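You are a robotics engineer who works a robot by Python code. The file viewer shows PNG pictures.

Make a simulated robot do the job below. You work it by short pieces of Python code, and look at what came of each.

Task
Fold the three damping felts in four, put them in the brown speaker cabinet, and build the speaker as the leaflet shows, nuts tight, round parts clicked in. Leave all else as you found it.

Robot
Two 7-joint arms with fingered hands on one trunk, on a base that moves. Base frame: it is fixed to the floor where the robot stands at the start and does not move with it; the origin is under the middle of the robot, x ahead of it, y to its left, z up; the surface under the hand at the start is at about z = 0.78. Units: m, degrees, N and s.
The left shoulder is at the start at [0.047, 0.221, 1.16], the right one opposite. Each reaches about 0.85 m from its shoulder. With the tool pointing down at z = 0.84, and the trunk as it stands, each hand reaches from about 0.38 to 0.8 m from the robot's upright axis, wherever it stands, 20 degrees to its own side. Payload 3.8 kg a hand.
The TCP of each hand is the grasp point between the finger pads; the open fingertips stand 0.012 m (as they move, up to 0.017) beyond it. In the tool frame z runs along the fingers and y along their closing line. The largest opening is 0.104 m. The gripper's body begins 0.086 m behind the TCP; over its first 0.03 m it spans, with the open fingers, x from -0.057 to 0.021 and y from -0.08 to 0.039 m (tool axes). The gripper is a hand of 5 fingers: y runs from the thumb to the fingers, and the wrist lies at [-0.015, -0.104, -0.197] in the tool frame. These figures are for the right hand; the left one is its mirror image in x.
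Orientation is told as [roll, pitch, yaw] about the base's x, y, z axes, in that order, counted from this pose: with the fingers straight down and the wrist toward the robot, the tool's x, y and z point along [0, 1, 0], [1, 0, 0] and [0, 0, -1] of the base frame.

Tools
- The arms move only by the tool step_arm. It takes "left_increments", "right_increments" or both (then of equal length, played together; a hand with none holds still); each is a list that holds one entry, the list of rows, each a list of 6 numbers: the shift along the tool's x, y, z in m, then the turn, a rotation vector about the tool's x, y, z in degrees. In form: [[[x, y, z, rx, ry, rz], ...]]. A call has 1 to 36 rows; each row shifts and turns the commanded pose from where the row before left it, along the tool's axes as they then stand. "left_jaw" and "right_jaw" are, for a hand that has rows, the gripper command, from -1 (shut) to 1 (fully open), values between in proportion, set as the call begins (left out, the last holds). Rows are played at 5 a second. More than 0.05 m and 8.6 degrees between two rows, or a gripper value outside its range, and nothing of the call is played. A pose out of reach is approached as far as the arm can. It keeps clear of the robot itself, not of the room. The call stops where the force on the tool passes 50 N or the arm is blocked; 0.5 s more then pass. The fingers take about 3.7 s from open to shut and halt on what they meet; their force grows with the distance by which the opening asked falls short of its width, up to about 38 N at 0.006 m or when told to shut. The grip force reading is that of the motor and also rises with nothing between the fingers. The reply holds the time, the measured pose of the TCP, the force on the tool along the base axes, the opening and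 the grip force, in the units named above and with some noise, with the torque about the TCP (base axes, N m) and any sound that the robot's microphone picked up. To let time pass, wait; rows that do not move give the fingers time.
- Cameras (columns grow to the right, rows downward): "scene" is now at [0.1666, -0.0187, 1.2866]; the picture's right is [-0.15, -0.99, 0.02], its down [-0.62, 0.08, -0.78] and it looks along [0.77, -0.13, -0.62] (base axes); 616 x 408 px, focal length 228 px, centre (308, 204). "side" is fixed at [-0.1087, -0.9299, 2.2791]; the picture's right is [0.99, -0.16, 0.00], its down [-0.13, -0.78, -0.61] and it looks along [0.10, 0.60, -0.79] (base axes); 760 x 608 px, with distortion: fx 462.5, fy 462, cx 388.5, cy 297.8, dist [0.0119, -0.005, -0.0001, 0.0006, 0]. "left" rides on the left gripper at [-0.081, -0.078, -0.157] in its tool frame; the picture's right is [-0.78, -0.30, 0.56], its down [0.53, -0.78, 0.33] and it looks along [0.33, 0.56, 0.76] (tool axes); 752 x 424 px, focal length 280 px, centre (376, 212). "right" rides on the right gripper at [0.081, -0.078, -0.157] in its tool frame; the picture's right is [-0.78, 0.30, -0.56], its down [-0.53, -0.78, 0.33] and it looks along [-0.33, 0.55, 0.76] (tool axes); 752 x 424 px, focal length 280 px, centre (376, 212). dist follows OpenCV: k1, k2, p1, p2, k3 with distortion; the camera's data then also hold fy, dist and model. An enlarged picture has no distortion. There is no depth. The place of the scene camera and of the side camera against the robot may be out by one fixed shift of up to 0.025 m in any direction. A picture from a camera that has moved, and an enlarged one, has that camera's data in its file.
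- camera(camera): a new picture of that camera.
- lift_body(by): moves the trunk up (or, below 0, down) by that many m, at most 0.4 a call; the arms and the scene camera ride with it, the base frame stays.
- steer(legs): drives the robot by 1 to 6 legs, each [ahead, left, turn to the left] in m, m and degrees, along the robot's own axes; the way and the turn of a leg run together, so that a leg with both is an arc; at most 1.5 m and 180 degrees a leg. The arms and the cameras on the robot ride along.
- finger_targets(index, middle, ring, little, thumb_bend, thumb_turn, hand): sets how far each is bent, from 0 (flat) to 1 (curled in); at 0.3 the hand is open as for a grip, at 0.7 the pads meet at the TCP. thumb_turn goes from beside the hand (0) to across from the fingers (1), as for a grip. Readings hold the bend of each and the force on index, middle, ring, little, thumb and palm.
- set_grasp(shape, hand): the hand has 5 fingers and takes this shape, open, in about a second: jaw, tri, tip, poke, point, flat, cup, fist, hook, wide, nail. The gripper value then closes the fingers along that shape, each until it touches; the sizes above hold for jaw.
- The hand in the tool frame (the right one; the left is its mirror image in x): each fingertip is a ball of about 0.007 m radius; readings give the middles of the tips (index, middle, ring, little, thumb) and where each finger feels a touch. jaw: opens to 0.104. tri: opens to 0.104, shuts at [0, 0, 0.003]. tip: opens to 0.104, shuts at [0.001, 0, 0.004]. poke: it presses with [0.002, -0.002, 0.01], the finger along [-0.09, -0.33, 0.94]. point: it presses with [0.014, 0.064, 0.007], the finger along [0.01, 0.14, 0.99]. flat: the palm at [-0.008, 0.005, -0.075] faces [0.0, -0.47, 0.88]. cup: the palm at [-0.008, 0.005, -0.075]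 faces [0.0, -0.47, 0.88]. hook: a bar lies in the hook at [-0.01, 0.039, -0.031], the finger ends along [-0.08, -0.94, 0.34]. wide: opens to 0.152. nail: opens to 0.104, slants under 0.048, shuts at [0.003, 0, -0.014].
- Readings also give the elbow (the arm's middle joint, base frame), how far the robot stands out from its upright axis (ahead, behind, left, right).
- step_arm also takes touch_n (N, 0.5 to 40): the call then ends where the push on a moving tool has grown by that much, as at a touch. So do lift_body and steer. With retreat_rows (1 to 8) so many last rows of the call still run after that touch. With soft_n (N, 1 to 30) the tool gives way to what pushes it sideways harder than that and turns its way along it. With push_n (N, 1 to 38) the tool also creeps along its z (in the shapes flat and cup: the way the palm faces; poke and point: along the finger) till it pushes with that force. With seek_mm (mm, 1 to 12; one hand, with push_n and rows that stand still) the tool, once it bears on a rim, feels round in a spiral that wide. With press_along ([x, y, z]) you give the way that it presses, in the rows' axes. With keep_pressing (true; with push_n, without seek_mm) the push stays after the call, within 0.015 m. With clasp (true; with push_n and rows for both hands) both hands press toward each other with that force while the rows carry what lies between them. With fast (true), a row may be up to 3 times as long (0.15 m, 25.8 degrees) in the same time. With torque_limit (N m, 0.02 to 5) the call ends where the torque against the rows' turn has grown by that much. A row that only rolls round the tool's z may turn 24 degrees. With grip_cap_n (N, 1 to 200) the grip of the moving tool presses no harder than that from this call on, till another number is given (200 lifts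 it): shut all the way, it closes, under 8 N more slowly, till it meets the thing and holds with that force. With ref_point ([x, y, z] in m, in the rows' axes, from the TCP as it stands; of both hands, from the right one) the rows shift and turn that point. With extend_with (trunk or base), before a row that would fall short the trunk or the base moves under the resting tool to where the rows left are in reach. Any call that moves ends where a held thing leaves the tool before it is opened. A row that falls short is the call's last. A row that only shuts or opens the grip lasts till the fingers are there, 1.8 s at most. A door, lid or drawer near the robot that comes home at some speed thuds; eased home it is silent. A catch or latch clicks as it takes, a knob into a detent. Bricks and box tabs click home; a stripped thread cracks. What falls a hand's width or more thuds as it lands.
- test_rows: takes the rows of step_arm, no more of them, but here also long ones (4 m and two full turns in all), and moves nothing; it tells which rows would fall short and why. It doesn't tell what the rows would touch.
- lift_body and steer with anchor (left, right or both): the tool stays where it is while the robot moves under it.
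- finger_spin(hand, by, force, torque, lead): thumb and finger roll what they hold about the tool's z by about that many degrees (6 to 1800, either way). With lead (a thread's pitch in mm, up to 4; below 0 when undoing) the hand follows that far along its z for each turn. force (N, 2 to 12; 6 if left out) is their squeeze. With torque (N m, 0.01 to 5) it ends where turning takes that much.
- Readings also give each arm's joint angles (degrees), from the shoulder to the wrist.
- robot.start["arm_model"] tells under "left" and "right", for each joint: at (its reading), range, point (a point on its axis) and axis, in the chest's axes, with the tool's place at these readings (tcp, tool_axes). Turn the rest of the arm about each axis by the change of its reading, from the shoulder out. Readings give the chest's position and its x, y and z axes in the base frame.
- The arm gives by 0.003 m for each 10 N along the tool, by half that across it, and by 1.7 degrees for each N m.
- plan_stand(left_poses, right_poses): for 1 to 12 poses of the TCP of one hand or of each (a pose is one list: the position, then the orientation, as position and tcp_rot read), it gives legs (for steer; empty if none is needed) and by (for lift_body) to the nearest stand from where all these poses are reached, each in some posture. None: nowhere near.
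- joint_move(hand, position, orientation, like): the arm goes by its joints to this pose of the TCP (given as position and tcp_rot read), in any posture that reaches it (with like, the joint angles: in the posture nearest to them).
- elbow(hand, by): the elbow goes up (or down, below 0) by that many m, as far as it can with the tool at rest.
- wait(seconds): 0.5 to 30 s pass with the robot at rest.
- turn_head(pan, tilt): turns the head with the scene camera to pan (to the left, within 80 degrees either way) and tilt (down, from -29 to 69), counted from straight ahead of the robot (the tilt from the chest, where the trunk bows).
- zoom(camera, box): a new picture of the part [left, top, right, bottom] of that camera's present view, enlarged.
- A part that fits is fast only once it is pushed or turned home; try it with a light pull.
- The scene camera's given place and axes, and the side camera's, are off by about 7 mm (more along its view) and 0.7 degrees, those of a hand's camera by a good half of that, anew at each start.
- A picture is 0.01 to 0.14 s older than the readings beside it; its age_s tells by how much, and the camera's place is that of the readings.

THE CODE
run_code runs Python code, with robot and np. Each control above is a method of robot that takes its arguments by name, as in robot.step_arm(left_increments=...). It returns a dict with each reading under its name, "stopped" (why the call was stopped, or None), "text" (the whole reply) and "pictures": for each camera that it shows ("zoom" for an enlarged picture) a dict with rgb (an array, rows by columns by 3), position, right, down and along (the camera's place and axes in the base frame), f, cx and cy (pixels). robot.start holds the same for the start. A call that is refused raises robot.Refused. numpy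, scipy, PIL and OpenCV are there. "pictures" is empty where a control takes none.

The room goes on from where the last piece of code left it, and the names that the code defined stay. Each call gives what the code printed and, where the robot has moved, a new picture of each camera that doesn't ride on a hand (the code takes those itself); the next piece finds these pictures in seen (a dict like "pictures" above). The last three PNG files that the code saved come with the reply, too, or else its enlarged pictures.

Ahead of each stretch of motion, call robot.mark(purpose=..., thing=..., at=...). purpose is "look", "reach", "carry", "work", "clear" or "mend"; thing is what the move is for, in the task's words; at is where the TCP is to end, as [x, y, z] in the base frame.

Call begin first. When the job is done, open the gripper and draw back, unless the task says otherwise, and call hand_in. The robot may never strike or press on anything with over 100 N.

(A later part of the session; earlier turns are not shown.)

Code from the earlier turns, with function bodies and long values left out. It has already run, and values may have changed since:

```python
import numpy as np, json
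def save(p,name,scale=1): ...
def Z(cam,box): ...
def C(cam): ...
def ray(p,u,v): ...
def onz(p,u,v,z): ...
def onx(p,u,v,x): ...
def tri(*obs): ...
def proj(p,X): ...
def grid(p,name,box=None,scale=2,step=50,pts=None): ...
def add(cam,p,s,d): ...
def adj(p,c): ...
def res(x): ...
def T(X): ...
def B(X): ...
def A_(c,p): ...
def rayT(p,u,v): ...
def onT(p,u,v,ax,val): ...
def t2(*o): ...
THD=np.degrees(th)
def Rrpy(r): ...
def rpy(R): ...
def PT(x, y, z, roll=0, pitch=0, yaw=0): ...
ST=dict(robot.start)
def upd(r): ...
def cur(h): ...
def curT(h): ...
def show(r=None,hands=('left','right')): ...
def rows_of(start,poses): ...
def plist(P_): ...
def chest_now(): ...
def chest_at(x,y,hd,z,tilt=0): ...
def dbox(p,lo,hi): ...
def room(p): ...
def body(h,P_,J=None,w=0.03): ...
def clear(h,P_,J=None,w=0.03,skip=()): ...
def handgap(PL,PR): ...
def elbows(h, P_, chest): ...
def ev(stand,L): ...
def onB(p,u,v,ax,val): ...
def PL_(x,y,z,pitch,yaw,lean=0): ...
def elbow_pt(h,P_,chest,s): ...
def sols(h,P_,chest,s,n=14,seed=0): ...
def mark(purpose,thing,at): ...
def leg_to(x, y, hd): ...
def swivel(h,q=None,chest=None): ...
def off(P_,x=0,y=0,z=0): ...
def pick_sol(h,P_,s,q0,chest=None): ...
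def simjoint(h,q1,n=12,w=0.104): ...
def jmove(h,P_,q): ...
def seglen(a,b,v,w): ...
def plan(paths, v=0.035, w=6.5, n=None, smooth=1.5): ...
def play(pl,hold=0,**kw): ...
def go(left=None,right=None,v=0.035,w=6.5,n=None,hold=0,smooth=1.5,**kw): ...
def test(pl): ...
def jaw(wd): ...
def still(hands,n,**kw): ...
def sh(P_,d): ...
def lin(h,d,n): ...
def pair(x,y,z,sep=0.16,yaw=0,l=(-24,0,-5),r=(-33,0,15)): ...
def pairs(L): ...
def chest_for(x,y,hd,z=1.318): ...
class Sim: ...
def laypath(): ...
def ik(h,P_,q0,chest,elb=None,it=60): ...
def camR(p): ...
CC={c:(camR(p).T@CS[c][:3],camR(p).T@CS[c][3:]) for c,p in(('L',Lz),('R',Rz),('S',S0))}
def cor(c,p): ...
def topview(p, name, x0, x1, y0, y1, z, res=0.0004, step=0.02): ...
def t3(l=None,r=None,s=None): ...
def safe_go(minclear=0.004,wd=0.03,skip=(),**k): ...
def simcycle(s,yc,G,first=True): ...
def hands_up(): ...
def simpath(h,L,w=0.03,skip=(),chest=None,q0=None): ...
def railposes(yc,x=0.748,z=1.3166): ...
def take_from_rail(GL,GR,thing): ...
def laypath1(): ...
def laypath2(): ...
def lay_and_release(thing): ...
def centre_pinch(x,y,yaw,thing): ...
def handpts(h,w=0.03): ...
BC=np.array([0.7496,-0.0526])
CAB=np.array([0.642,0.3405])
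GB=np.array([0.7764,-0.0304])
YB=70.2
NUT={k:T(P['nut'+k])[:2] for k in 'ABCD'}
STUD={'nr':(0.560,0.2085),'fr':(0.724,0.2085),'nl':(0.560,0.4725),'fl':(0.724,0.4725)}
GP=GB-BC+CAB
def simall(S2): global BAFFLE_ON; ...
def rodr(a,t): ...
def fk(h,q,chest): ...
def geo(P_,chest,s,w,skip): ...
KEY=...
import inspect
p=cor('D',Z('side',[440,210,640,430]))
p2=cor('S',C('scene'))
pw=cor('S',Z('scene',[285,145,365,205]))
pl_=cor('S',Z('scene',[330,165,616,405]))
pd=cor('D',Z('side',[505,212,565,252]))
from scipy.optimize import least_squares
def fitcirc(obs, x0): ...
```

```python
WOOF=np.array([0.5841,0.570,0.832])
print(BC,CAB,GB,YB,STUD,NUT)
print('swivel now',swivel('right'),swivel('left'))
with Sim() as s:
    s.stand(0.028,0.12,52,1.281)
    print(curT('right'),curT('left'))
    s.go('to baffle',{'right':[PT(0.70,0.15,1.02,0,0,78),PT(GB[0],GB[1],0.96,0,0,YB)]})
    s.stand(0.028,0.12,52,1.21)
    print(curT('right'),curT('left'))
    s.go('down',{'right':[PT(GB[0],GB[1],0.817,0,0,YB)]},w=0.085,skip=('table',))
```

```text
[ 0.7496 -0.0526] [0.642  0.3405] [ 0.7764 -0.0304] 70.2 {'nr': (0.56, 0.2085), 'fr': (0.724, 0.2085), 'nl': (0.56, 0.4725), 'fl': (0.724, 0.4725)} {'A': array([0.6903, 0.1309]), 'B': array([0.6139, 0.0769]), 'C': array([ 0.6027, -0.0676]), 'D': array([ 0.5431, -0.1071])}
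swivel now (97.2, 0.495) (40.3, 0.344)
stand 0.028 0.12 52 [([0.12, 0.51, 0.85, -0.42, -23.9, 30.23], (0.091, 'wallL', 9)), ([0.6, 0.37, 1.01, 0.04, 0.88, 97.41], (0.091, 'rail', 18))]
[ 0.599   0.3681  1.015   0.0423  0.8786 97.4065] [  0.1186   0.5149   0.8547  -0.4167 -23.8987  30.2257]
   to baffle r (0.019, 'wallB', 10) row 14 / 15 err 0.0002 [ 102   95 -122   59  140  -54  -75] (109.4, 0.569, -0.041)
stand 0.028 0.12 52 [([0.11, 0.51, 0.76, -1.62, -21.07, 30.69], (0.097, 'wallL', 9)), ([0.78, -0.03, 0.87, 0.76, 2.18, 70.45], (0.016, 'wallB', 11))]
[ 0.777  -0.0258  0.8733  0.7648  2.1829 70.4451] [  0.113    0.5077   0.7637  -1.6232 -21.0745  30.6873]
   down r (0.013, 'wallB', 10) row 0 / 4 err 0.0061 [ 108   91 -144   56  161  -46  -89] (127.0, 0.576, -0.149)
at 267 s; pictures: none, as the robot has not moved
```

```python
am=robot.start['arm_model']['right']
print([ (j['range']) for j in am['joints']] if 'joints' in am else am.keys())
for st in [(0.028,0.12,52,1.21),(0.028,0.10,48,1.21),(0.028,0.09,45,1.20),(0.028,0.12,45,1.20),(0.028,0.06,45,1.21),(0.028,0.06,45,1.25)]:
    ch=chest_for(*st)
    print(st)
    for sw in (50,70,90,110):
        try:
            print('  ',sw,pick_sol('right',PT(GB[0],GB[1],0.817,0,0,YB),sw,np.array([100,80,-100,60,120,-50,-60.]),ch))
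        except Exception as e: print(e)
```

```text
dict_keys(['at', 'range', 'point', 'axis', 'slides', 'tcp', 'tool_axes'])
(0.028, 0.12, 52, 1.21)
   50 (array([ 13.5502,  87.8539, -47.7441,  52.3007, 160.1584, -48.6886,
       -89.9283]), np.float64(2.6844180623338674e-16))
   70 (array([ 14.731 ,  87.8925, -49.0351,  52.3004, 160.3157, -48.671 ,
       -89.9938]), np.float64(2.7616536399292366e-16))
   90 (array([ 16.5931,  87.9485, -51.063 ,  52.3   , 160.5523, -48.6448,
       -90.0924]), np.float64(3.6213450638175403e-16))
   110 (array([ 18.7886,  88.0079, -53.4427,  52.2995, 160.8154, -48.616 ,
       -90.2022]), np.float64(2.8976639659166806e-16))
(0.028, 0.1, 48, 1.21)
   50 (array([ 48.2737,  82.2243, -74.522 ,  52.3534, 148.2025, -48.2244,
       -82.1894]), np.float64(1.84593998841016e-16))
   70 (array([ 53.6846,  82.3786, -81.2924,  52.3518, 150.1603, -47.8853,
       -82.9548]), np.float64(5.635910771182472e-16))
   90 (array([ 61.5278,  82.4466, -91.0383,  52.3494, 152.9279, -47.4439,
       -84.0582]), np.float64(3.5514965734369567e-16))
   110 (array([  71.0467,   82.2903, -102.8916,   52.3466,  156.3641,  -46.9575,
        -85.4598]), np.float64(3.049210822605086e-16))
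(0.028, 0.09, 45, 1.2)
   50 (array([ 41.8021,  77.6909, -56.7162,  53.2468, 132.6269, -50.9571,
       -74.0693]), np.float64(3.952820470978579e-16))
   70 (array([ 50.6539,  78.6186, -69.179 ,  53.2442, 137.6045, -49.6708,
       -75.749 ]), np.float64(5.517994614198514e-16))
   90 (array([ 61.5466,  79.1214, -83.892 ,  53.2408, 143.0317, -48.4382,
       -77.7178]), np.float64(2.825628614084546e-16))
   110 (array([ 73.6127,  79.0415, -99.9967,  53.2371, 148.9389, -47.2966,
       -80.0013]), np.float64(2.4685758725914457e-16))
(0.028, 0.12, 45, 1.2)
   50 (array([ 46.5176,  79.6065, -66.0501,  50.2644, 140.717 , -52.2229,
       -80.2003]), np.float64(2.797083221857845e-16))
   70 (array([ 53.2429,  80.0239, -75.1818,  50.2623, 143.9912, -51.5352,
       -81.3348]), np.float64(3.3279614140315395e-16))
   90 (array([ 62.1544,  80.2612, -87.0387,  50.2594, 148.0653, -50.765 ,
       -82.8044]), np.float64(1.926081553065888e-16))
   110 (array([  72.4259,   80.1417, -100.6514,   50.2562,  152.7687,  -49.9934,
        -84.5717]), np.float64(3.0525086649185763e-16))
(0.028, 0.06, 45, 1.21)
   50 (array([ 37.3451,  72.6625, -46.6774,  53.0707, 122.5343, -51.0739,
       -68.8743]), np.float64(1.537681348781235e-16))
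   70 (array([ 47.4041,  74.6653, -62.8135,  53.0678, 130.7555, -48.5895,
       -71.2942]), np.float64(4.353377187729412e-16))
   90 (array([ 59.3503,  75.6834, -80.3862,  53.0641, 138.798 , -46.5474,
       -74.0414]), np.float64(4.1153261030681545e-16))
   110 (array([ 72.1913,  75.7049, -98.7621,  53.0599, 147.1018, -44.8408,
       -77.2028]), np.float64(2.8672863017816707e-16))
(0.028, 0.06, 45, 1.25)
   50 (array([ 44.4206,  66.0907, -60.079 ,  41.5976, 130.2145, -49.8263,
       -77.0844]), np.float64(2.8444262437536945e-16))
   70 (array([ 49.4759,  67.0221, -70.1997,  41.5955, 136.9686, -48.3923,
       -78.892 ]), np.float64(4.470587443888226e-16))
   90 (array([ 55.9922,  67.6289, -82.6055,  41.5926, 145.1007, -46.9411,
       -81.3217]), np.float64(2.894851765791465e-16))
   110 (array([ 63.2685,  67.6567, -96.1833,  41.5891, 154.0965, -45.6908,
       -84.272 ]), np.float64(4.947407806263174e-16))
at 267 s; pictures: none, as the robot has not moved
```

```python
print(am['range'])
print(np.round(am['axis'],2)); print(np.round(am['point'],3)); print(am['at'])
print(geo(PT(GB[0],GB[1],0.817,0,0,YB),chest_for(0.028,0.06,45,1.21),90,0.085,('table',)))
print(chest_for(0.028,0.06,45,1.21))
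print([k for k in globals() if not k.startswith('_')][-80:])
```

```text
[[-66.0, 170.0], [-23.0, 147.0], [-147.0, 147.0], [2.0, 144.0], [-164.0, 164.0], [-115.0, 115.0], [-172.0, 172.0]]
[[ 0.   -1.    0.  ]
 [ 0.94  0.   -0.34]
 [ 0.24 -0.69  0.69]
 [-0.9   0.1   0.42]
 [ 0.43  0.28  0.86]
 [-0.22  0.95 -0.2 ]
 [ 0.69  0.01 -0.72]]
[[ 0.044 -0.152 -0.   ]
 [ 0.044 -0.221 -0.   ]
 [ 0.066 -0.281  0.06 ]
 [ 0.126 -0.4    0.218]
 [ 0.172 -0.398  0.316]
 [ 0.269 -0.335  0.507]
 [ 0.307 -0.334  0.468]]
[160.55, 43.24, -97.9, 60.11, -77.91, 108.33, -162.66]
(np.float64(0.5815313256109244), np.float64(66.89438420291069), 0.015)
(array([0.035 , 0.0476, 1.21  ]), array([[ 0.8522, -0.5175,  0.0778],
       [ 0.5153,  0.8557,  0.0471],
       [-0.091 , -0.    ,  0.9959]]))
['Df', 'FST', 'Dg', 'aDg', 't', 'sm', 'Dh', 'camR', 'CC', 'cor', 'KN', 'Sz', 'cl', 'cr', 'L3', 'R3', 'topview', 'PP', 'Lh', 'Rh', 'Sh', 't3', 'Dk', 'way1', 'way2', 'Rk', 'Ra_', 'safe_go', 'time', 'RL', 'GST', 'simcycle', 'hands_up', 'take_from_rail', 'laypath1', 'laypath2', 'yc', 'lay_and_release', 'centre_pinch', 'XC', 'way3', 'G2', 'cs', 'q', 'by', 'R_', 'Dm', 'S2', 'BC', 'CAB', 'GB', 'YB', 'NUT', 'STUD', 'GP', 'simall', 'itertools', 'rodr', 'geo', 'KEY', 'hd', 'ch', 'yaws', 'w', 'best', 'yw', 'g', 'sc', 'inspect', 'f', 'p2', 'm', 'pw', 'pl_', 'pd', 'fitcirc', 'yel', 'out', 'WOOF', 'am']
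at 267 s; pictures: none, as the robot has not moved
```

```python
print(KEY)
BAFFLE_ON=False
RNG=np.array(am['range'])
def bestpose(xyz,yaws,ch,w,skip,sws=(60,90,120,150)):
    out=[]
    for yw in yaws:
        P_=PT(*xyz,0,0,yw)
        for sw in sws:
            d,ab,c=geo(P_,ch,sw,w,skip)
            out.append((min((0.605-d),c,0.04)-(0.02 if ab>82 else 0),yw,sw,round(float(d),3),round(float(ab)),c))
    return max(out)
K2={'baf':((GB[0],GB[1],0.817),[70.2],0.085,('table',)),
    'fl':((0.724,0.4725,0.935),range(0,100,10),0.03,('cab',)),
    'nl':((0.56,0.4725,0.935),range(0,100,10),0.03,('cab',)),
    'nr':((0.56,0.2085,0.935),range(60,140,10),0.03,('cab',)),
    'woof':((0.584,0.570,0.83),range(10,70,10),0.125,('table',)),
    'grille':((0.402,-0.153,0.81),range(-40,60,10),0.04,('table',)),
    'D':((0.543,-0.107,0.795),range(0,100,10),0.04,('table',)),
    'B':((0.614,0.077,0.795),range(40,120,10),0.04,('table',)),
    'A':((0.690,0.131,0.795),range(0,100,10),0.04,('table',))}
for st in [(0.028,0.12,45,1.20),(0.028,0.12,48,1.20),(0.028,0.14,46,1.19),(0.028,0.10,50,1.20),(0.028,0.12,48,1.23)]:
    ch=chest_for(*st); print(st)
    for k,(xyz,yaws,w,skip) in K2.items():
        b=bestpose(xyz,yaws,ch,w,skip); print('   ',k,round(b[0],3),b[1:])
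```

```text
[('baf', (np.float64(0.7764), np.float64(-0.0304), 0.817), [70.2], 0.085), ('bafP', (np.float64(0.6688), np.float64(0.3627), 0.918), [70.2], 0.065), ('A', (np.float64(0.690331364164588), np.float64(0.13086739646924567), 0.8), [45, 60, 75], 0.04), ('B', (np.float64(0.613870674497088), np.float64(0.07689382012514419), 0.8), [45, 65, 85, 105], 0.04), ('C', (np.float64(0.6026763612837905), np.float64(-0.0676014937561885), 0.8), [30, 55, 80], 0.04), ('D', (np.float64(0.5430956286749558), np.float64(-0.10706481696813223), 0.8), [20, 45, 70], 0.04), ('fl', (0.724, 0.4725, 0.935), [30, 45], 0.03), ('nr', (0.56, 0.2085, 0.935), [70, 90, 110], 0.03), ('port', (0.592, 0.006, 0.836), [45, 70, 95], 0.07), ('tw', (0.545, -0.193, 0.812), [20, 50], 0.07), ('gr', (0.402, -0.153, 0.81), [0, 30, 60], 0.04)]
(0.028, 0.12, 45, 1.2)
    baf 0.015 (70.2, 150, 0.587, 68, 0.015)
Traceback (most recent call last):
  File "code90", line 24, in <module>
    b=bestpose(xyz,yaws,ch,w,skip); print('   ',k,round(b[0],3),b[1:])
  File "code90", line 9, in bestpose
    d,ab,c=geo(P_,ch,sw,w,skip)
    ^^^^^^
TypeError: cannot unpack non-iterable NoneType object
at 267 s; pictures: none, as the robot has not moved
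```

```python
def bestpose(xyz,yaws,ch,w,skip,sws=(60,90,120,150)):
    out=[(-1,)]
    for yw in yaws:
        P_=PT(*xyz,0,0,yw)
        for sw in sws:
            g=geo(P_,ch,sw,w,skip)
            if g is None: continue
            d,ab,c=g
            out.append((min((0.605-d),c,0.04)-(0.02 if ab>82 else 0),yw,sw,round(float(d),3),round(float(ab)),c))
    return max(out)
for st in [(0.028,0.12,45,1.20),(0.028,0.12,48,1.20),(0.028,0.14,46,1.19),(0.028,0.10,50,1.20),(0.028,0.12,48,1.23),(0.028,0.15,48,1.20)]:
    ch=chest_for(*st); print(st)
    for k,(xyz,yaws,w,skip) in K2.items():
        b=bestpose(xyz,yaws,ch,w,skip); print('   ',k,round(b[0],3),b[1:])
```

```text
(0.028, 0.12, 45, 1.2)
    baf 0.015 (70.2, 150, 0.587, 68, 0.015)
    fl -1 ()
    nl 0.04 (80, 150, 0.515, 15, 0.046)
    nr 0.04 (130, 150, 0.456, 41, 0.046)
    woof -1 ()
    grille 0.04 (50, 150, 0.329, 42, 0.054)
    D 0.04 (90, 150, 0.45, 73, 0.058)
    B 0.04 (110, 150, 0.496, 63, 0.057)
    A 0.028 (30, 150, 0.452, 54, 0.028)
(0.028, 0.12, 48, 1.2)
    baf 0.015 (70.2, 150, 0.583, 73, 0.015)
    fl 0.014 (30, 150, 0.591, 14, 0.077)
    nl 0.04 (80, 150, 0.504, 19, 0.046)
    nr 0.04 (130, 150, 0.447, 44, 0.046)
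    woof 0.009 (50, 150, 0.596, 0, 0.013)
    grille 0.04 (50, 150, 0.333, 38, 0.054)
    D 0.04 (90, 150, 0.449, 71, 0.058)
    B 0.04 (110, 150, 0.49, 67, 0.057)
    A 0.028 (30, 150, 0.444, 58, 0.028)
(0.028, 0.14, 46, 1.19)
    baf 0.015 (70.2, 150, 0.586, 72, 0.015)
    fl 0.023 (30, 150, 0.582, 14, 0.077)
    nl 0.04 (80, 150, 0.494, 19, 0.046)
    nr 0.04 (130, 150, 0.444, 44, 0.046)
    woof 0.021 (40, 150, 0.584, -1, 0.021)
    grille 0.04 (50, 150, 0.34, 38, 0.054)
    D 0.04 (90, 150, 0.454, 70, 0.058)
    B 0.04 (110, 150, 0.49, 66, 0.057)
    A 0.028 (30, 150, 0.44, 57, 0.028)
(0.028, 0.1, 50, 1.2)
    baf 0.015 (70.2, 150, 0.576, 74, 0.015)
    fl 0.008 (40, 150, 0.597, 15, 0.073)
    nl 0.04 (80, 150, 0.511, 19, 0.046)
    nr 0.04 (130, 150, 0.448, 44, 0.046)
    woof -1 ()
    grille 0.04 (50, 150, 0.322, 36, 0.054)
    D 0.04 (90, 150, 0.44, 70, 0.058)
    B 0.04 (110, 150, 0.486, 67, 0.057)
    A 0.028 (30, 150, 0.443, 58, 0.028)
(0.028, 0.12, 48, 1.23)
    baf 0.009 (70.2, 150, 0.596, 70, 0.015)
    fl -1 ()
    nl 0.04 (80, 150, 0.514, 18, 0.046)
    nr 0.04 (130, 150, 0.458, 45, 0.046)
    woof -1 ()
    grille 0.04 (50, 150, 0.35, 42, 0.054)
    D 0.04 (90, 150, 0.465, 76, 0.058)
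    B 0.04 (110, 150, 0.507, 67, 0.057)
    A 0.028 (30, 150, 0.463, 58, 0.028)
(0.028, 0.15, 48, 1.2)
    baf 0.015 (70.2, 150, 0.59, 75, 0.015)
    fl 0.034 (30, 150, 0.571, 18, 0.077)
    nl 0.04 (80, 150, 0.482, 22, 0.046)
    nr 0.04 (130, 150, 0.439, 47, 0.046)
    woof 0.025 (30, 150, 0.578, 0, 0.025)
    grille 0.04 (50, 150, 0.356, 36, 0.054)
    D 0.04 (90, 150, 0.464, 70, 0.058)
    B 0.04 (110, 150, 0.492, 70, 0.057)
    A 0.028 (30, 150, 0.441, 61, 0.028)
at 267 s; pictures: none, as the robot has not moved
```

```python
p=cor('D',Z('side',[350,190,510,380]))
pts=[B([0.2825,y,0.788]) for y in np.arange(-0.2,0.61,0.1)]+[B([0.023,0.218,z]) for z in (0.2,0.4,0.6,0.8,1.0)]
grid(p,'a.png',scale=2,step=0,pts=pts)
ch=chest_for(0.028,0.15,47,1.195)
for sw in (50,90,130):
    print(sw,pick_sol('right',PT(GB[0],GB[1],0.817,0,0,YB),sw,np.array([100,80,-100,60,120,-50,-60.]),ch))
```

```text
50 (array([ 59.0879,  84.5816, -87.9667,  48.6816, 154.9871, -53.1737,
       -88.4369]), np.float64(4.1938092340551243e-16))
90 (array([ 67.8577,  84.5336, -98.4186,  48.6791, 157.2604, -52.8733,
       -89.2884]), np.float64(2.7731243564082003e-16))
130 (array([  81.0912,   84.1457, -114.3977,   48.6755,  161.    ,  -52.4419,
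        -90.7149]), np.float64(1.994231395641231e-13))
at 267 s; pictures: a.png
```

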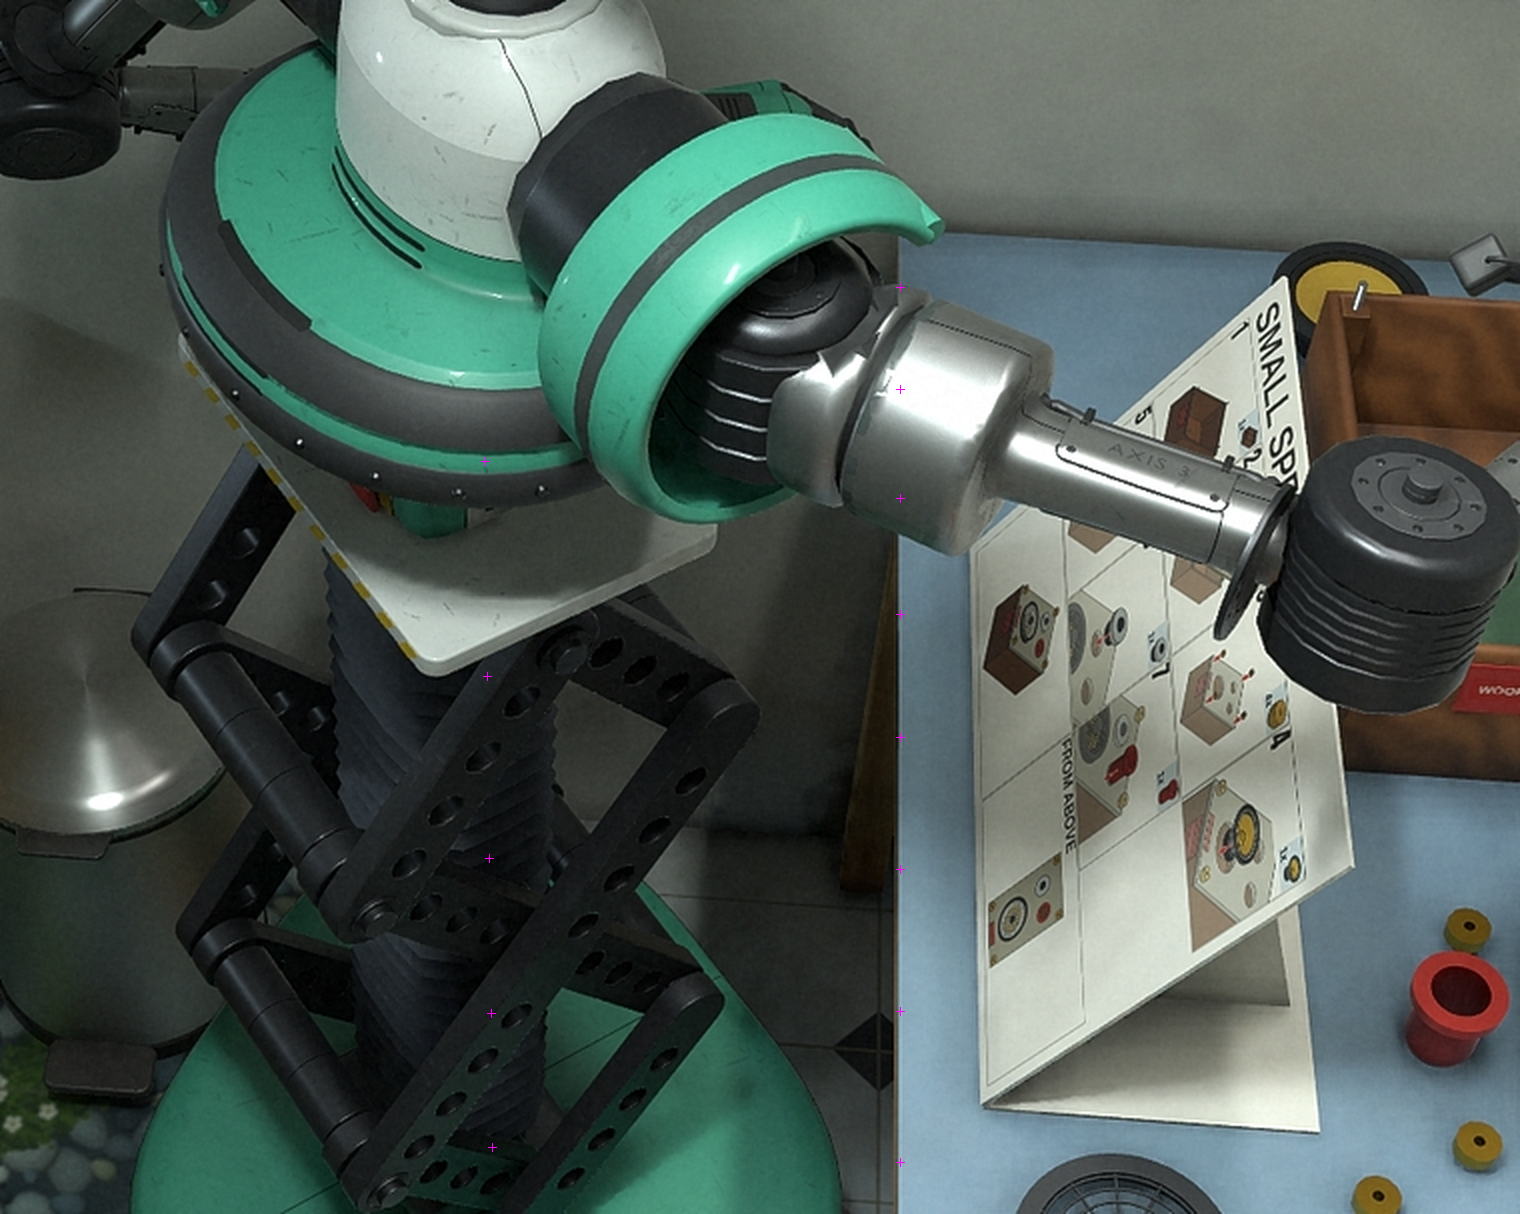

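```python
print(ST['right_fingertips'],ST['right_bend'],ST['right_width'])
S1=(0.026,0.15,45.5)
with Sim() as s:
    s.stand(*S1,1.281)
    s.go('to baffle',{'right':[PT(0.70,0.16,1.03,0,0,78),PT(GB[0]-0.005,GB[1],0.97,0,0,YB)]},w=0.085)
    s.stand(*S1,1.19)
    s.go('down',{'right':[PT(GB[0],GB[1],0.817,0,0,YB)]},w=0.085,skip=('table',))
    s.go('up',{'right':[PT(GB[0]-0.005,GB[1],0.86,0,0,YB),PT(GB[0]-0.03,GB[1]+0.03,0.965,0,0,YB),PT(GP[0]+0.02,GP[1]-0.12,0.975,0,0,YB),PT(GP[0],GP[1],0.96,0,0,YB)]},w=0.065,skip=('table',))
print(leg_to(*S1))
```

```text
[[0.0093, 0.0173, 0.0038], [-0.008, 0.0183, 0.0041], [-0.0254, -0.0066, -0.0554], [-0.0367, -0.0081, -0.0612], [0.0, -0.0183, 0.003]] [0.62, 0.62, 0.95, 0.96, 0.62, 1.0] 0.0213
stand 0.026 0.15 45.5 [([0.16, 0.53, 0.85, -0.42, -23.9, 23.73], (0.074, 'wallL', 9)), ([0.62, 0.33, 1.01, 0.04, 0.88, 90.91], (0.083, 'rail', 18))]
   to baffle r (0.02, 'wallB', 10) row 12 / 13 err 0.0002 [ 78  87 -98  54 141 -58 -77] (109.5, 0.58, -0.064)
stand 0.026 0.15 45.5 [([0.15, 0.52, 0.74, -1.95, -20.28, 24.3], (0.08, 'wallL', 9)), ([0.77, -0.03, 0.85, 2.01, 3.76, 70.82], (0.026, 'wallB', 11))]
   down r (0.015, 'wallB', 10) row 2 / 3 err 0.0 [ 65  83 -92  48 153 -54 -87] (118.7, 0.591, -0.136)
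   up r (0.018, 'wallB', 10) row 0 / 17 err 0.0002 [ 82  62 -76  86  85 -54  -3] (84.2, 0.496, -0.034)
[-0.04239484551504831, -0.052706844836427735, 9.062659689002345]
at 267 s; pictures: none, as the robot has not moved
```

```python
mark('reach','baffle',B([GB[0],GB[1],0.817]))
r=upd(robot.steer(legs=[leg_to(*S1)])); print(r['stopped']); show(r)
print(T([*ST['robot x, y, heading'][:2],0]),ST['robot x, y, heading'][2]-THD, curT('right'),swivel('right'))
assert not r['stopped']
r=safe_go(right=[PT(0.70,0.16,1.03,0,0,78),PT(GB[0]-0.005,GB[1],0.965,0,0,YB)],v=0.045,wd=0.085,right_jaw=jaw(0.083))
show(r,('right',)); print(curT('right'),swivel('right'),T(ST['right_elbow']))
pr=cor('R',C('right')); save(pr,'a.png',2)
```

```text
None
stopped: None | ['stops so far: 3']
left T [0.1624 0.5288 0.8593] [  0.2 -24.2  23.3] w 0.046 gf 0.1 F [0.4, 0.9, -0.7] ff [0.0, 0.0, 0.1, 0.0, 0.0, 0.1] 
    q [-31.2, 31.3, -8.0, 124.3, 18.6, -23.3, 2.7] elb [-0.307  0.344  1.051]
right T [0.6229 0.3272 1.0182] [ 0.   0.2 90.7] w 0.0213 gf 0.1 F [0.0, 0.3, 0.3] ff [0.1, 0.0, 0.0, 0.0, 0.0, 0.0] 
    q [92.8, 64.2, -101.2, 86.0, 109.9, -47.0, -32.6] elb [ 0.479 -0.057  1.275]
base T [0.023 0.146] 45.4 chest [0.015 0.131 1.282] tilt 1.9 travel [-0.349, 0.107] t 268.9
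[0.0232 0.1462 0.    ] 45.437340310997655 [ 0.6229  0.3272  1.0182  0.      0.2    90.7373] (97.2, 0.494)
stopped: None | ["right joints allow a turn about the tool's z of: [40.0, -20.0]", 'stops so far: 3']
right T [ 0.7714 -0.0309  0.9646] [-0.1 -0.2 70.2] w 0.0821 gf 0.0 F [0.0, 0.2, 0.0] ff [0.1, 0.0, 0.1, 0.1, 0.1, 0.1] 
    q [76.3, 86.7, -96.5, 54.6, 140.4, -56.5, -76.3] elb [ 0.429 -0.163  1.262]
base T [0.023 0.146] 45.4 chest [0.015 0.13  1.281] tilt 1.9 travel [-0.349, 0.107] t 271.6
[ 0.7714 -0.0309  0.9646 -0.1    -0.2    70.2373] (109.1, 0.578) [ 0.4293 -0.1632  1.262 ]
at 272 s; pictures: scene, side, a.png
```

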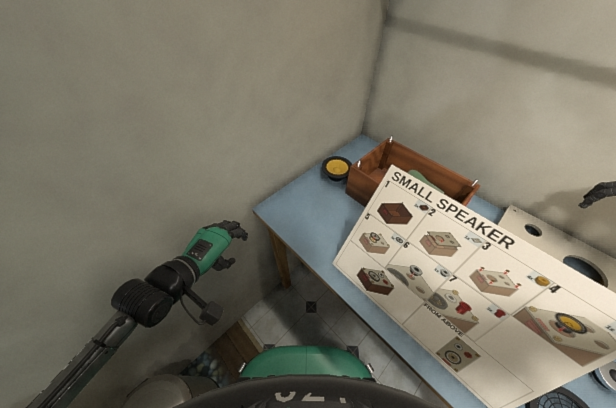

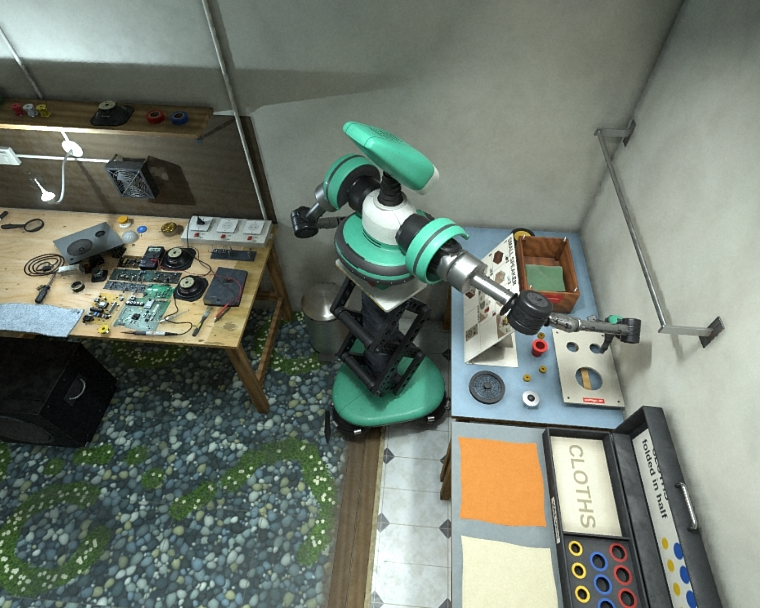

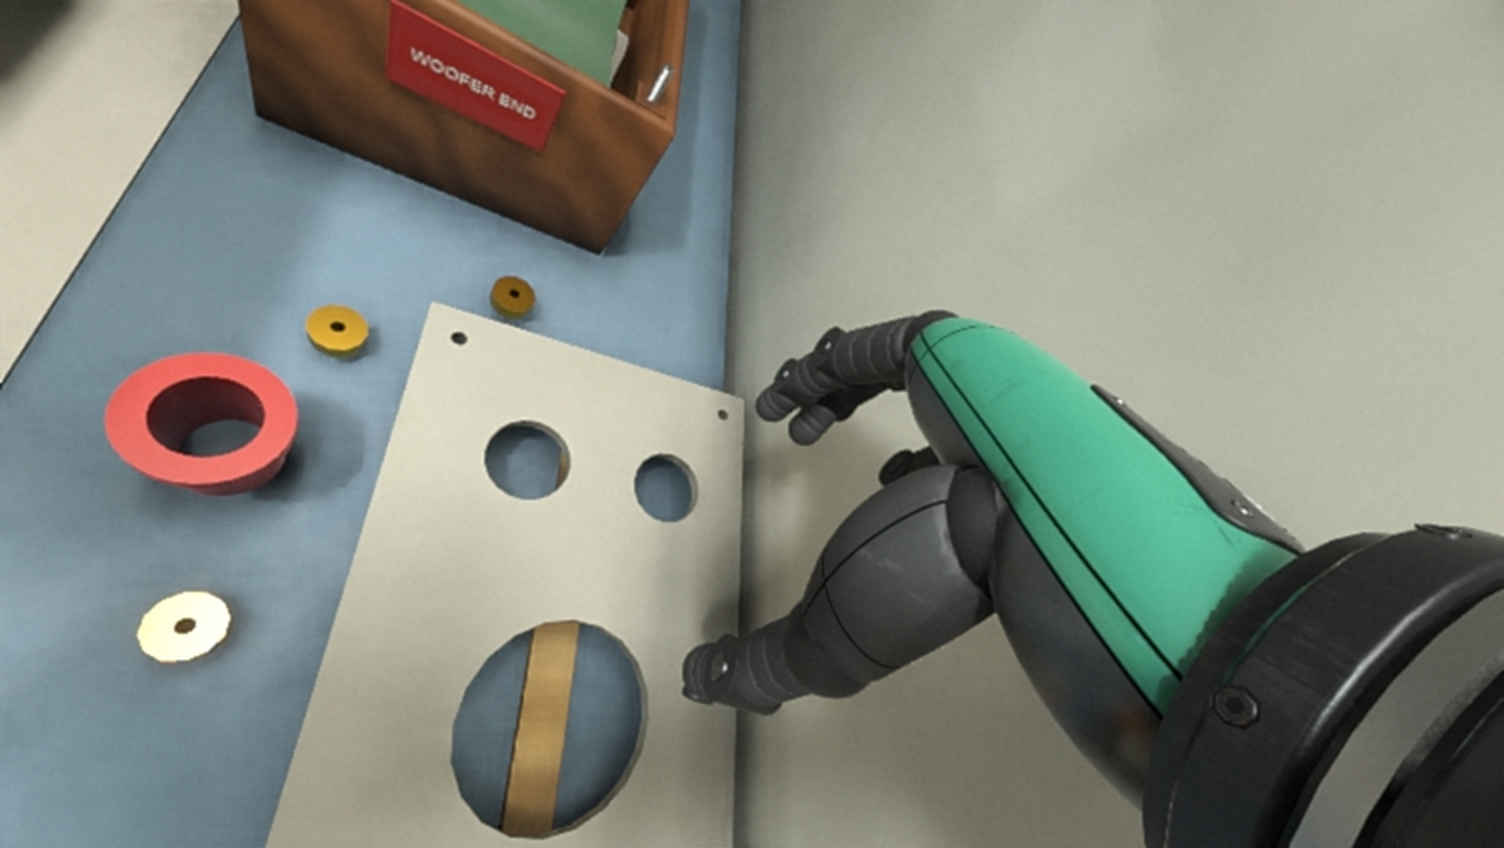

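```python
PR1=pr
r=upd(robot.lift_body(by=-0.09)); show(r)
print(curT('right'),swivel('right'),T(ST['right_elbow']))
PR2=cor('R',C('right')); save(PR2,'a.png',2)
topview(PR2,'b.png',0.56,0.88,-0.2,0.16,0.821)
print(ST['right_fingertips'])
```

```text
stopped: None | ['stops so far: 3']
left T [0.1623 0.5292 0.7708] [  0.3 -24.1  23.3] w 0.046 gf 0.0 F [0.7, 0.9, -0.6] ff [0.0, 0.1, 0.1, 0.0, 0.1, 0.0] 
    q [-31.8, 32.9, -7.2, 127.8, 14.2, -22.2, 7.5] elb [-0.308  0.352  0.97 ]
right T [ 0.7721 -0.0312  0.8764] [ 0.1  0.1 70.2] w 0.0821 gf 0.1 F [0.2, 0.2, 0.0] ff [0.0, 0.0, 0.0, 0.1, 0.0, 0.0] 
    q [37.8, 91.1, -54.5, 59.1, 140.8, -56.2, -76.2] elb [ 0.433 -0.163  1.176]
base T [0.023 0.146] 45.4 chest [0.029 0.146 1.19 ] tilt 6.0 travel [-0.259, 0.197] t 273.3
[ 0.7721 -0.0312  0.8764  0.1     0.1    70.2373] (110.1, 0.569) [ 0.4326 -0.1634  1.176 ]
[[0.0085, 0.0481, 0.0044], [-0.0074, 0.0477, 0.0042], [-0.0254, -0.0066, -0.0554], [-0.0367, -0.0081, -0.0612], [0.0, -0.0499, 0.0033]]
at 273 s; pictures: scene, side, a.png, b.png
```

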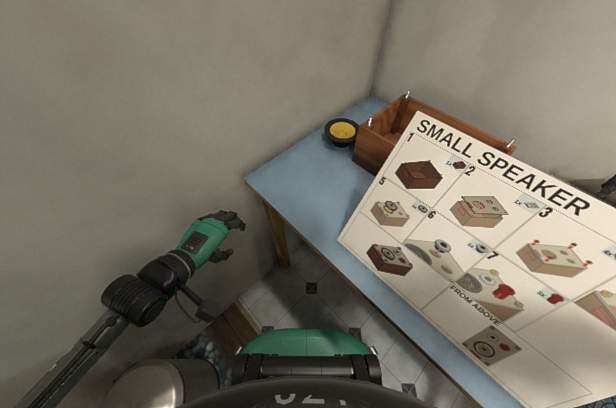

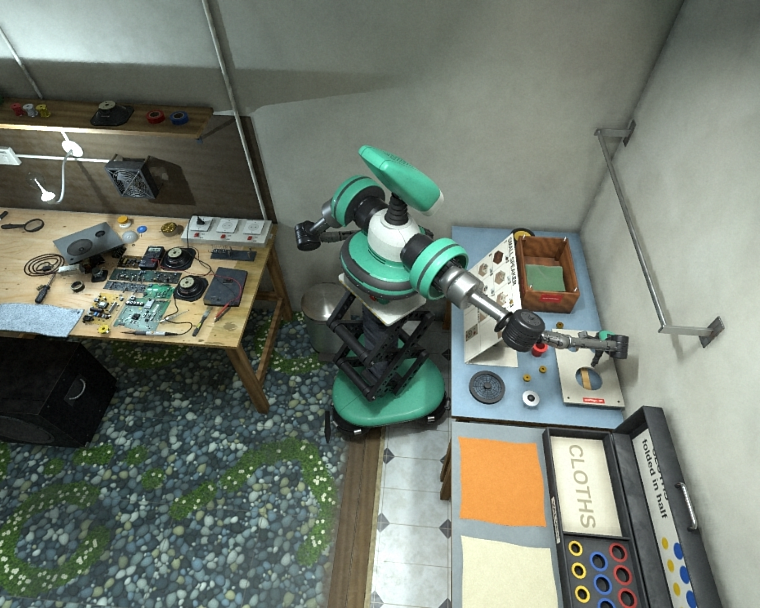

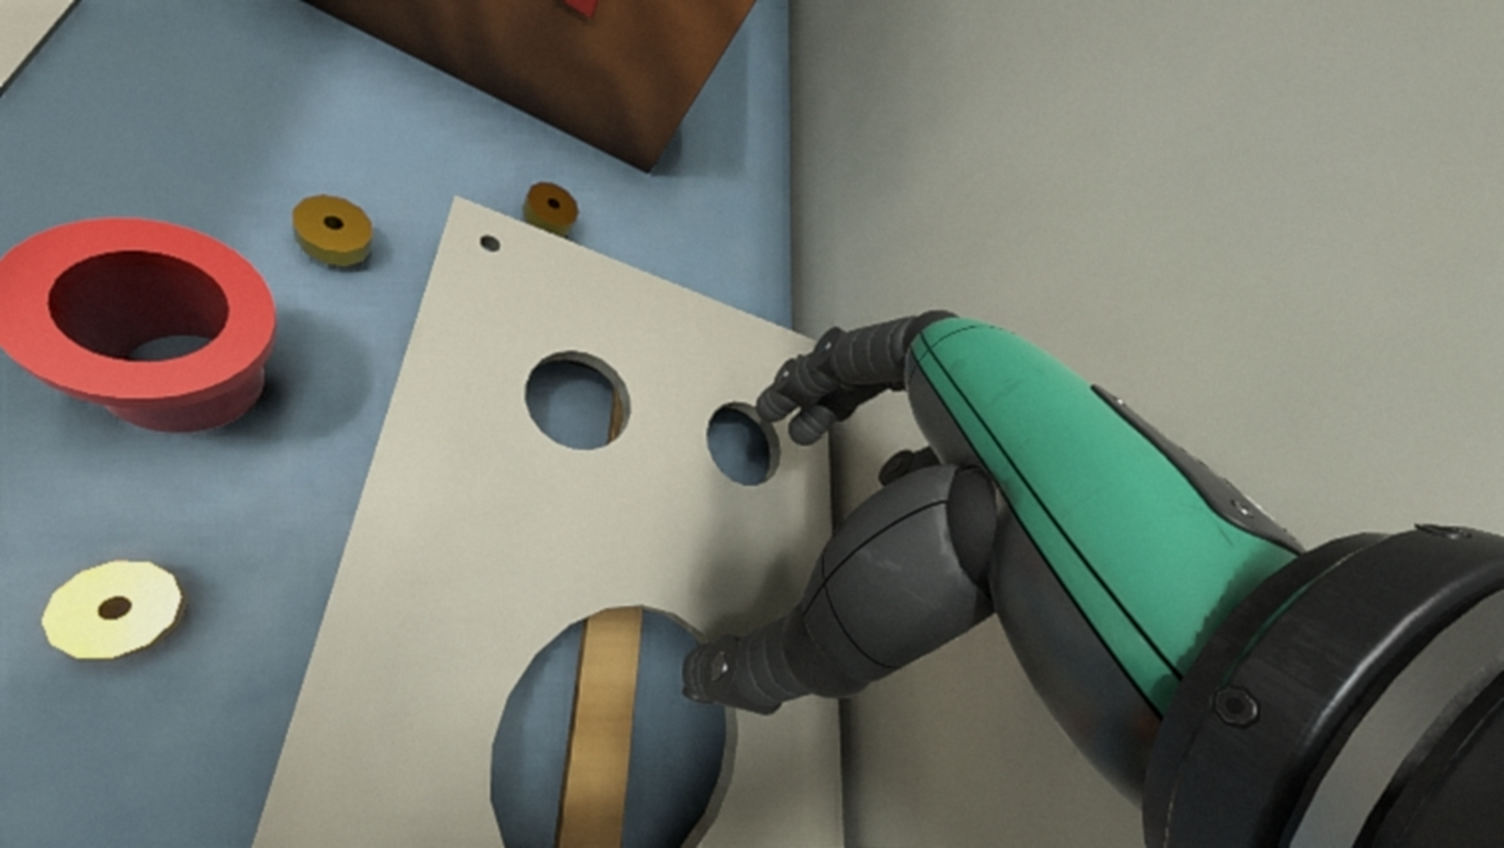

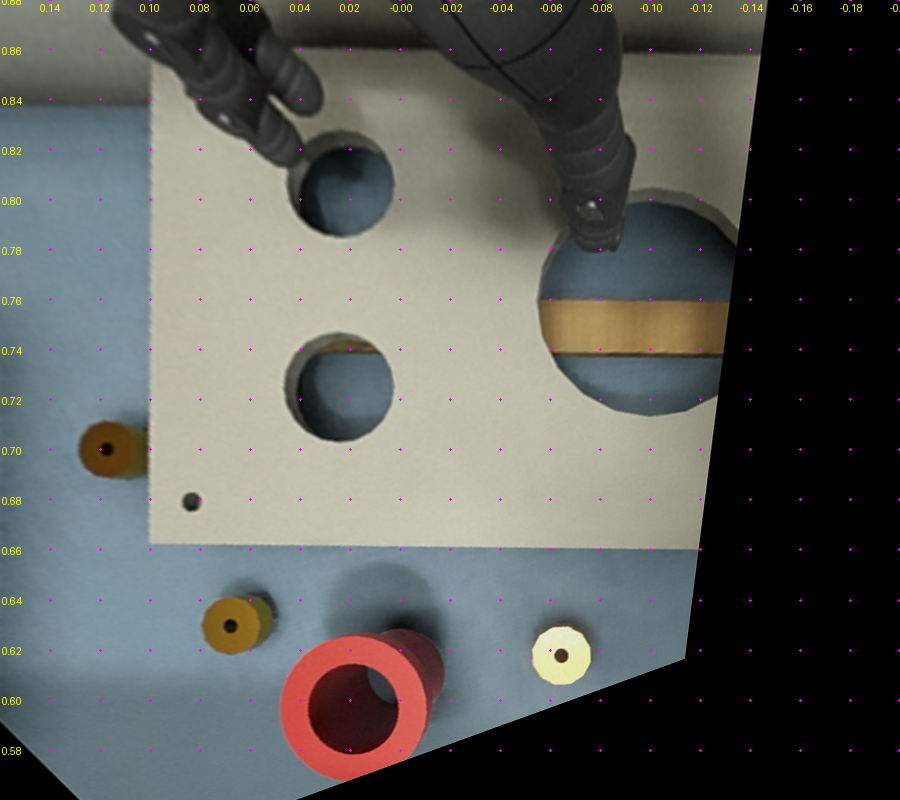

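```python
def tips_base(h='right'):
    p_,R_=cur(h) if isinstance(cur(h),tuple) else (None,None)
    return p_,R_
print(type(cur('right')),cur('right'))
print(CC)
Pc=cur('right')
tips=[off(Pc,*t)[0] for t in ST['right_fingertips']]
zr=cor('R',Z('right',[300,150,480,380])); grid(zr,'a.png',scale=2,step=0,pts=[tips[0],tips[1],tips[4]])
zd=cor('D',Z('side',[570,315,640,385])); grid(zd,'b.png',scale=1,step=0,pts=[tips[0],tips[1],tips[4],B([0.7948,0.0207,0.822]),B([0.7138,0.0208,0.822]),B([0.7497,-0.1043,0.822])])
print('corner hole',t2((PR1,459,338),(PR2,490,243)))
print('nutA',t2((PR1,514,294),(PR2,553,203)),'nutB',t2((PR1,338,326),(PR2,333,222)),'nutC',t2((PR1,185,626),(PR2,115,607)))
print('corner',t2((PR1,432,302),(PR2,455,196)))
```

```text
<class 'tuple'> (array([ 0.7422, -0.2149,  0.8764]), array([[-0.8329,  0.5534, -0.0024],
       [ 0.5534,  0.8329, -0.0005],
       [ 0.0017, -0.0017, -1.    ]]))
{'L': (array([-0.0023,  0.0004, -0.0025]), array([ 0.0016, -0.0042, -0.0003])), 'R': (array([-0.001 ,  0.    , -0.0002]), array([-0.0077,  0.0079,  0.0057])), 'S': (array([-0.0005,  0.0025,  0.0076]), array([-0.0129,  0.0015, -0.0112]))}
corner hole (array([0.68  , 0.0872, 0.8165]), array([0.0005, 0.0005]))
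nutA (array([0.7039, 0.137 , 0.7998]), array([0.0006, 0.0006])) nutB (array([0.626 , 0.0842, 0.7981]), array([0.0008, 0.0008])) nutC (array([ 0.6157, -0.0633,  0.8118]), array([0.0002, 0.0002]))
corner (array([0.6633, 0.1037, 0.8167]), array([0.0006, 0.0006]))
at 273 s; pictures: a.png, b.png
```

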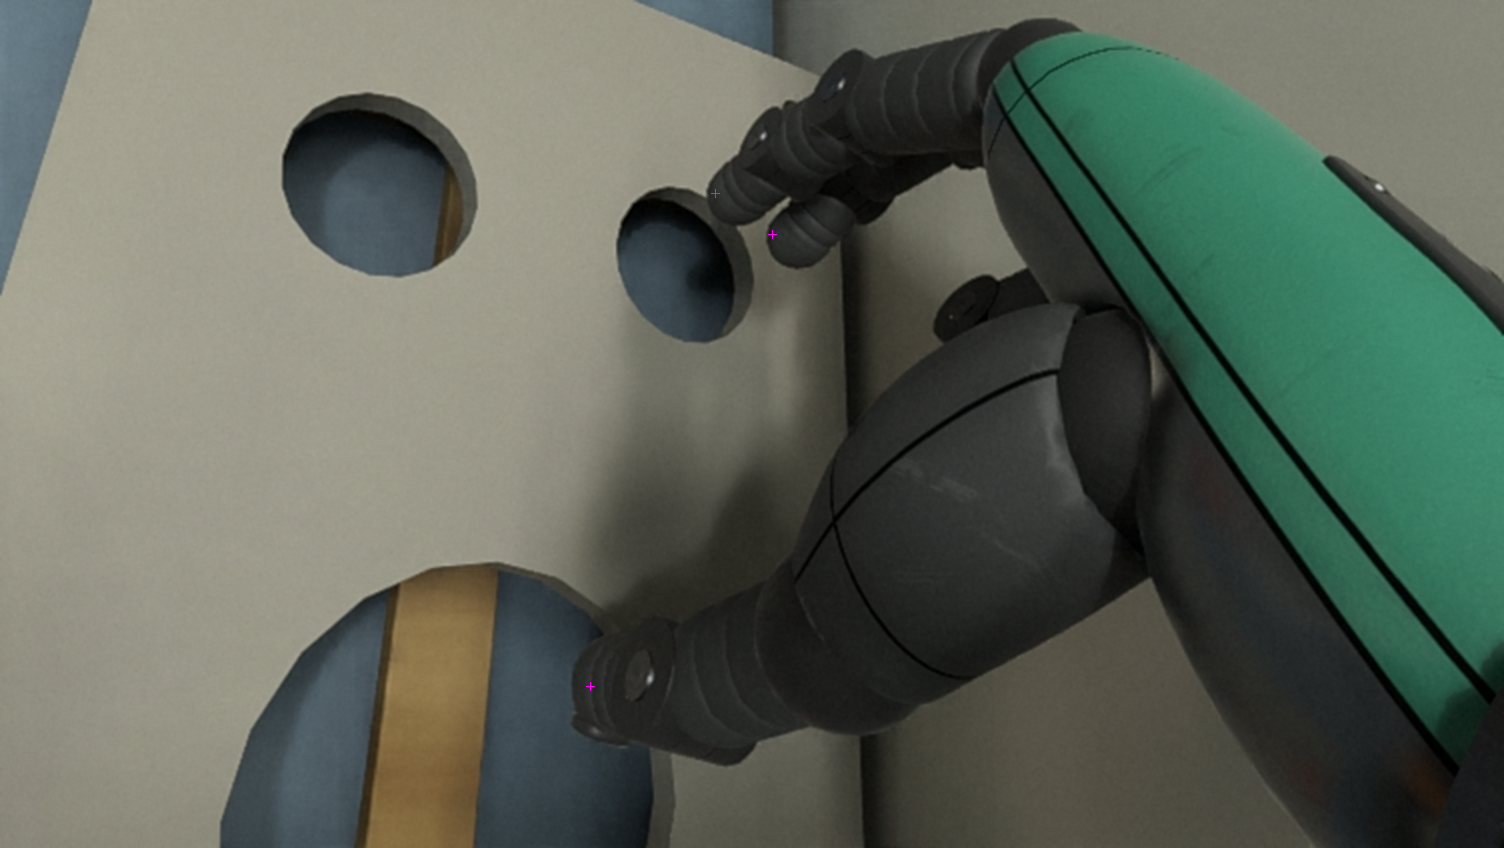

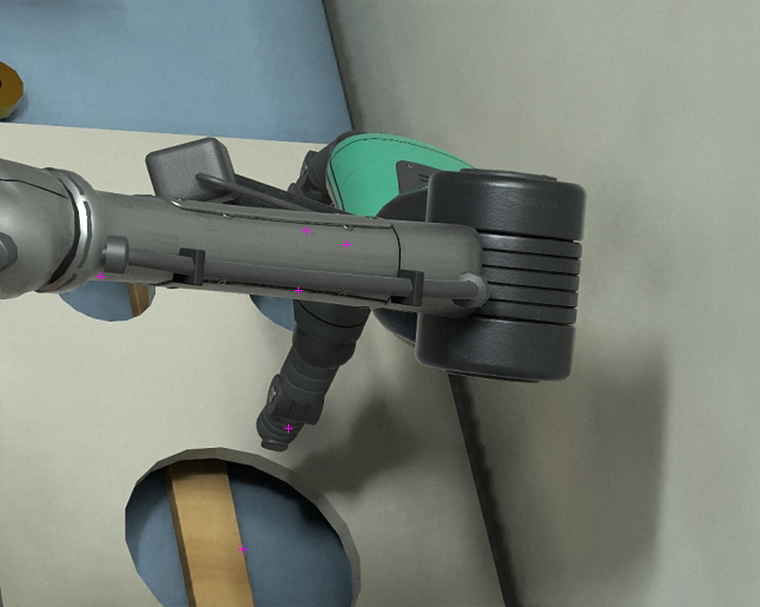

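```python
zraw1=Z('right',[360,180,440,235]); zraw2=Z('right',[325,305,405,365])
grid(zraw1,'a.png',scale=1,step=50,pts=[tips[0],tips[1]])
grid(zraw2,'b.png',scale=1,step=50,pts=[tips[4]])
for t_ in (tips[0],tips[1]): print(proj(zraw1,t_), 0.007*zraw1['f']/np.dot(t_-np.array(zraw1['position']),zraw1['along']))
print(proj(zraw2,tips[4]),0.007*zraw2['f']/np.dot(tips[4]-np.array(zraw2['position']),zraw2['along']))
```

```text
[230.5064 191.1866] 69.43777916150356
[349.2861 277.2438] 67.89964361047312
[241.2437 237.6855] 83.89708861879194
at 273 s; pictures: a.png, b.png
```

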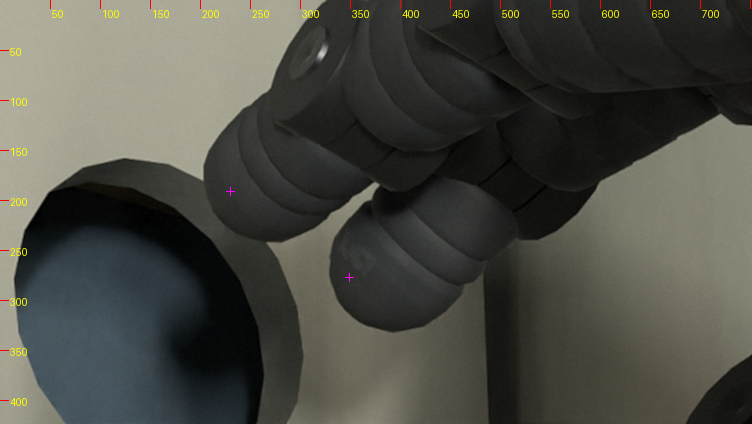

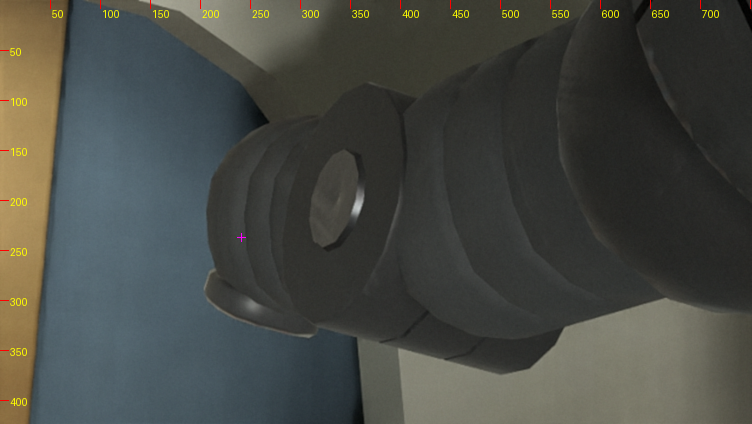

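```python
import copy
def corR(p,k=1.0):
    q=dict(p); r_=np.array(p['right']);d_=np.array(p['down']);a_=np.array(p['along'])
    q['position']=np.array(p['position'])+k*(-0.0044*r_+0.0015*d_-0.001*a_); return q
raw2=C('right')
def uncor(pc):
    # undo 'R' correction: use relation between raw2 and cor(raw2)
    c2=cor('R',raw2); Rr=np.array([raw2['right'],raw2['down'],raw2['along']]).T; Rc=np.array([c2['right'],c2['down'],c2['along']]).T
    D=Rc.T@Rr; dp=Rc.T@(np.array(raw2['position'])-np.array(c2['position']))
    Rp=np.array([pc['right'],pc['down'],pc['along']]).T; q=dict(pc); Rn=Rp@D
    q['right'],q['down'],q['along']=Rn.T; q['position']=np.array(pc['position'])+Rp@dp; return q
raw1=uncor(PR1)
for k in (0,1):
    a,b=corR(raw1,k),corR(raw2,k)
    print(k,'corner hole',t2((a,459,338),(b,490,243)),'corner',t2((a,432,302),(b,455,196)))
    print('  nutA',t2((a,514,294),(b,553,203)),'nutB',t2((a,338,326),(b,333,222)),'nutC',t2((a,185,626),(b,115,607)))
    h=lambda L:[(u/2,v/2) for u,v in L]
    far=fitcirc([(a,h([(634,484),(662,453),(697,490),(669,522)])),(b,h([(707,435),(735,401),(779,452),(751,486)]))],[0.8,0.02,0.82,0.02])
    near=fitcirc([(a,h([(485,458),(525,420),(570,461),(529,499)])),(b,h([(525,393),(572,350),(630,403),(584,450)]))],[0.72,0.02,0.82,0.02])
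    big=fitcirc([(a,h([(451,742),(565,620),(647,705),(535,838),(480,668)])),(b,h([(490,775),(632,605),(737,735),(530,666)]))],[0.75,-0.1,0.82,0.046])
    print('  far',far,'near',near,'big',big)
print('side: corner hole',BC+[-0.082,0.132])
```

```text
0 corner hole (array([0.6778, 0.0884, 0.8164]), array([0.0003, 0.0003])) corner (array([0.6609, 0.1049, 0.8166]), array([0.0004, 0.0004]))
  nutA (array([0.7011, 0.1385, 0.7999]), array([0.0004, 0.0004])) nutB (array([0.6235, 0.0853, 0.7974]), array([0.0006, 0.0006])) nutC (array([ 0.6138, -0.0629,  0.8061]), array([0.0003, 0.0003]))
  far (array([0.8085, 0.029 , 0.8153, 0.0217]), np.float64(0.00038600651751286843)) near (array([0.7262, 0.0302, 0.8126, 0.0227]), np.float64(0.0002888353302634444)) big (array([ 0.7608, -0.0984,  0.8182,  0.0457]), np.float64(0.00035719909627474723))
1 corner hole (array([0.6741, 0.0865, 0.8142]), array([0.0003, 0.0003])) corner (array([0.6571, 0.103 , 0.8144]), array([0.0004, 0.0004]))
  nutA (array([0.6973, 0.1366, 0.7977]), array([0.0004, 0.0004])) nutB (array([0.6197, 0.0834, 0.7953]), array([0.0006, 0.0006])) nutC (array([ 0.61  , -0.0648,  0.804 ]), array([0.0003, 0.0003]))
  far (array([0.8047, 0.0272, 0.8131, 0.0217]), np.float64(0.0003859121825244686)) near (array([0.7224, 0.0284, 0.8104, 0.0227]), np.float64(0.00028989748624997925)) big (array([ 0.757 , -0.1002,  0.816 ,  0.0457]), np.float64(0.00035803216523985266))
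side: corner hole [0.6676 0.0794]
at 273 s; pictures: none, as the robot has not moved
```

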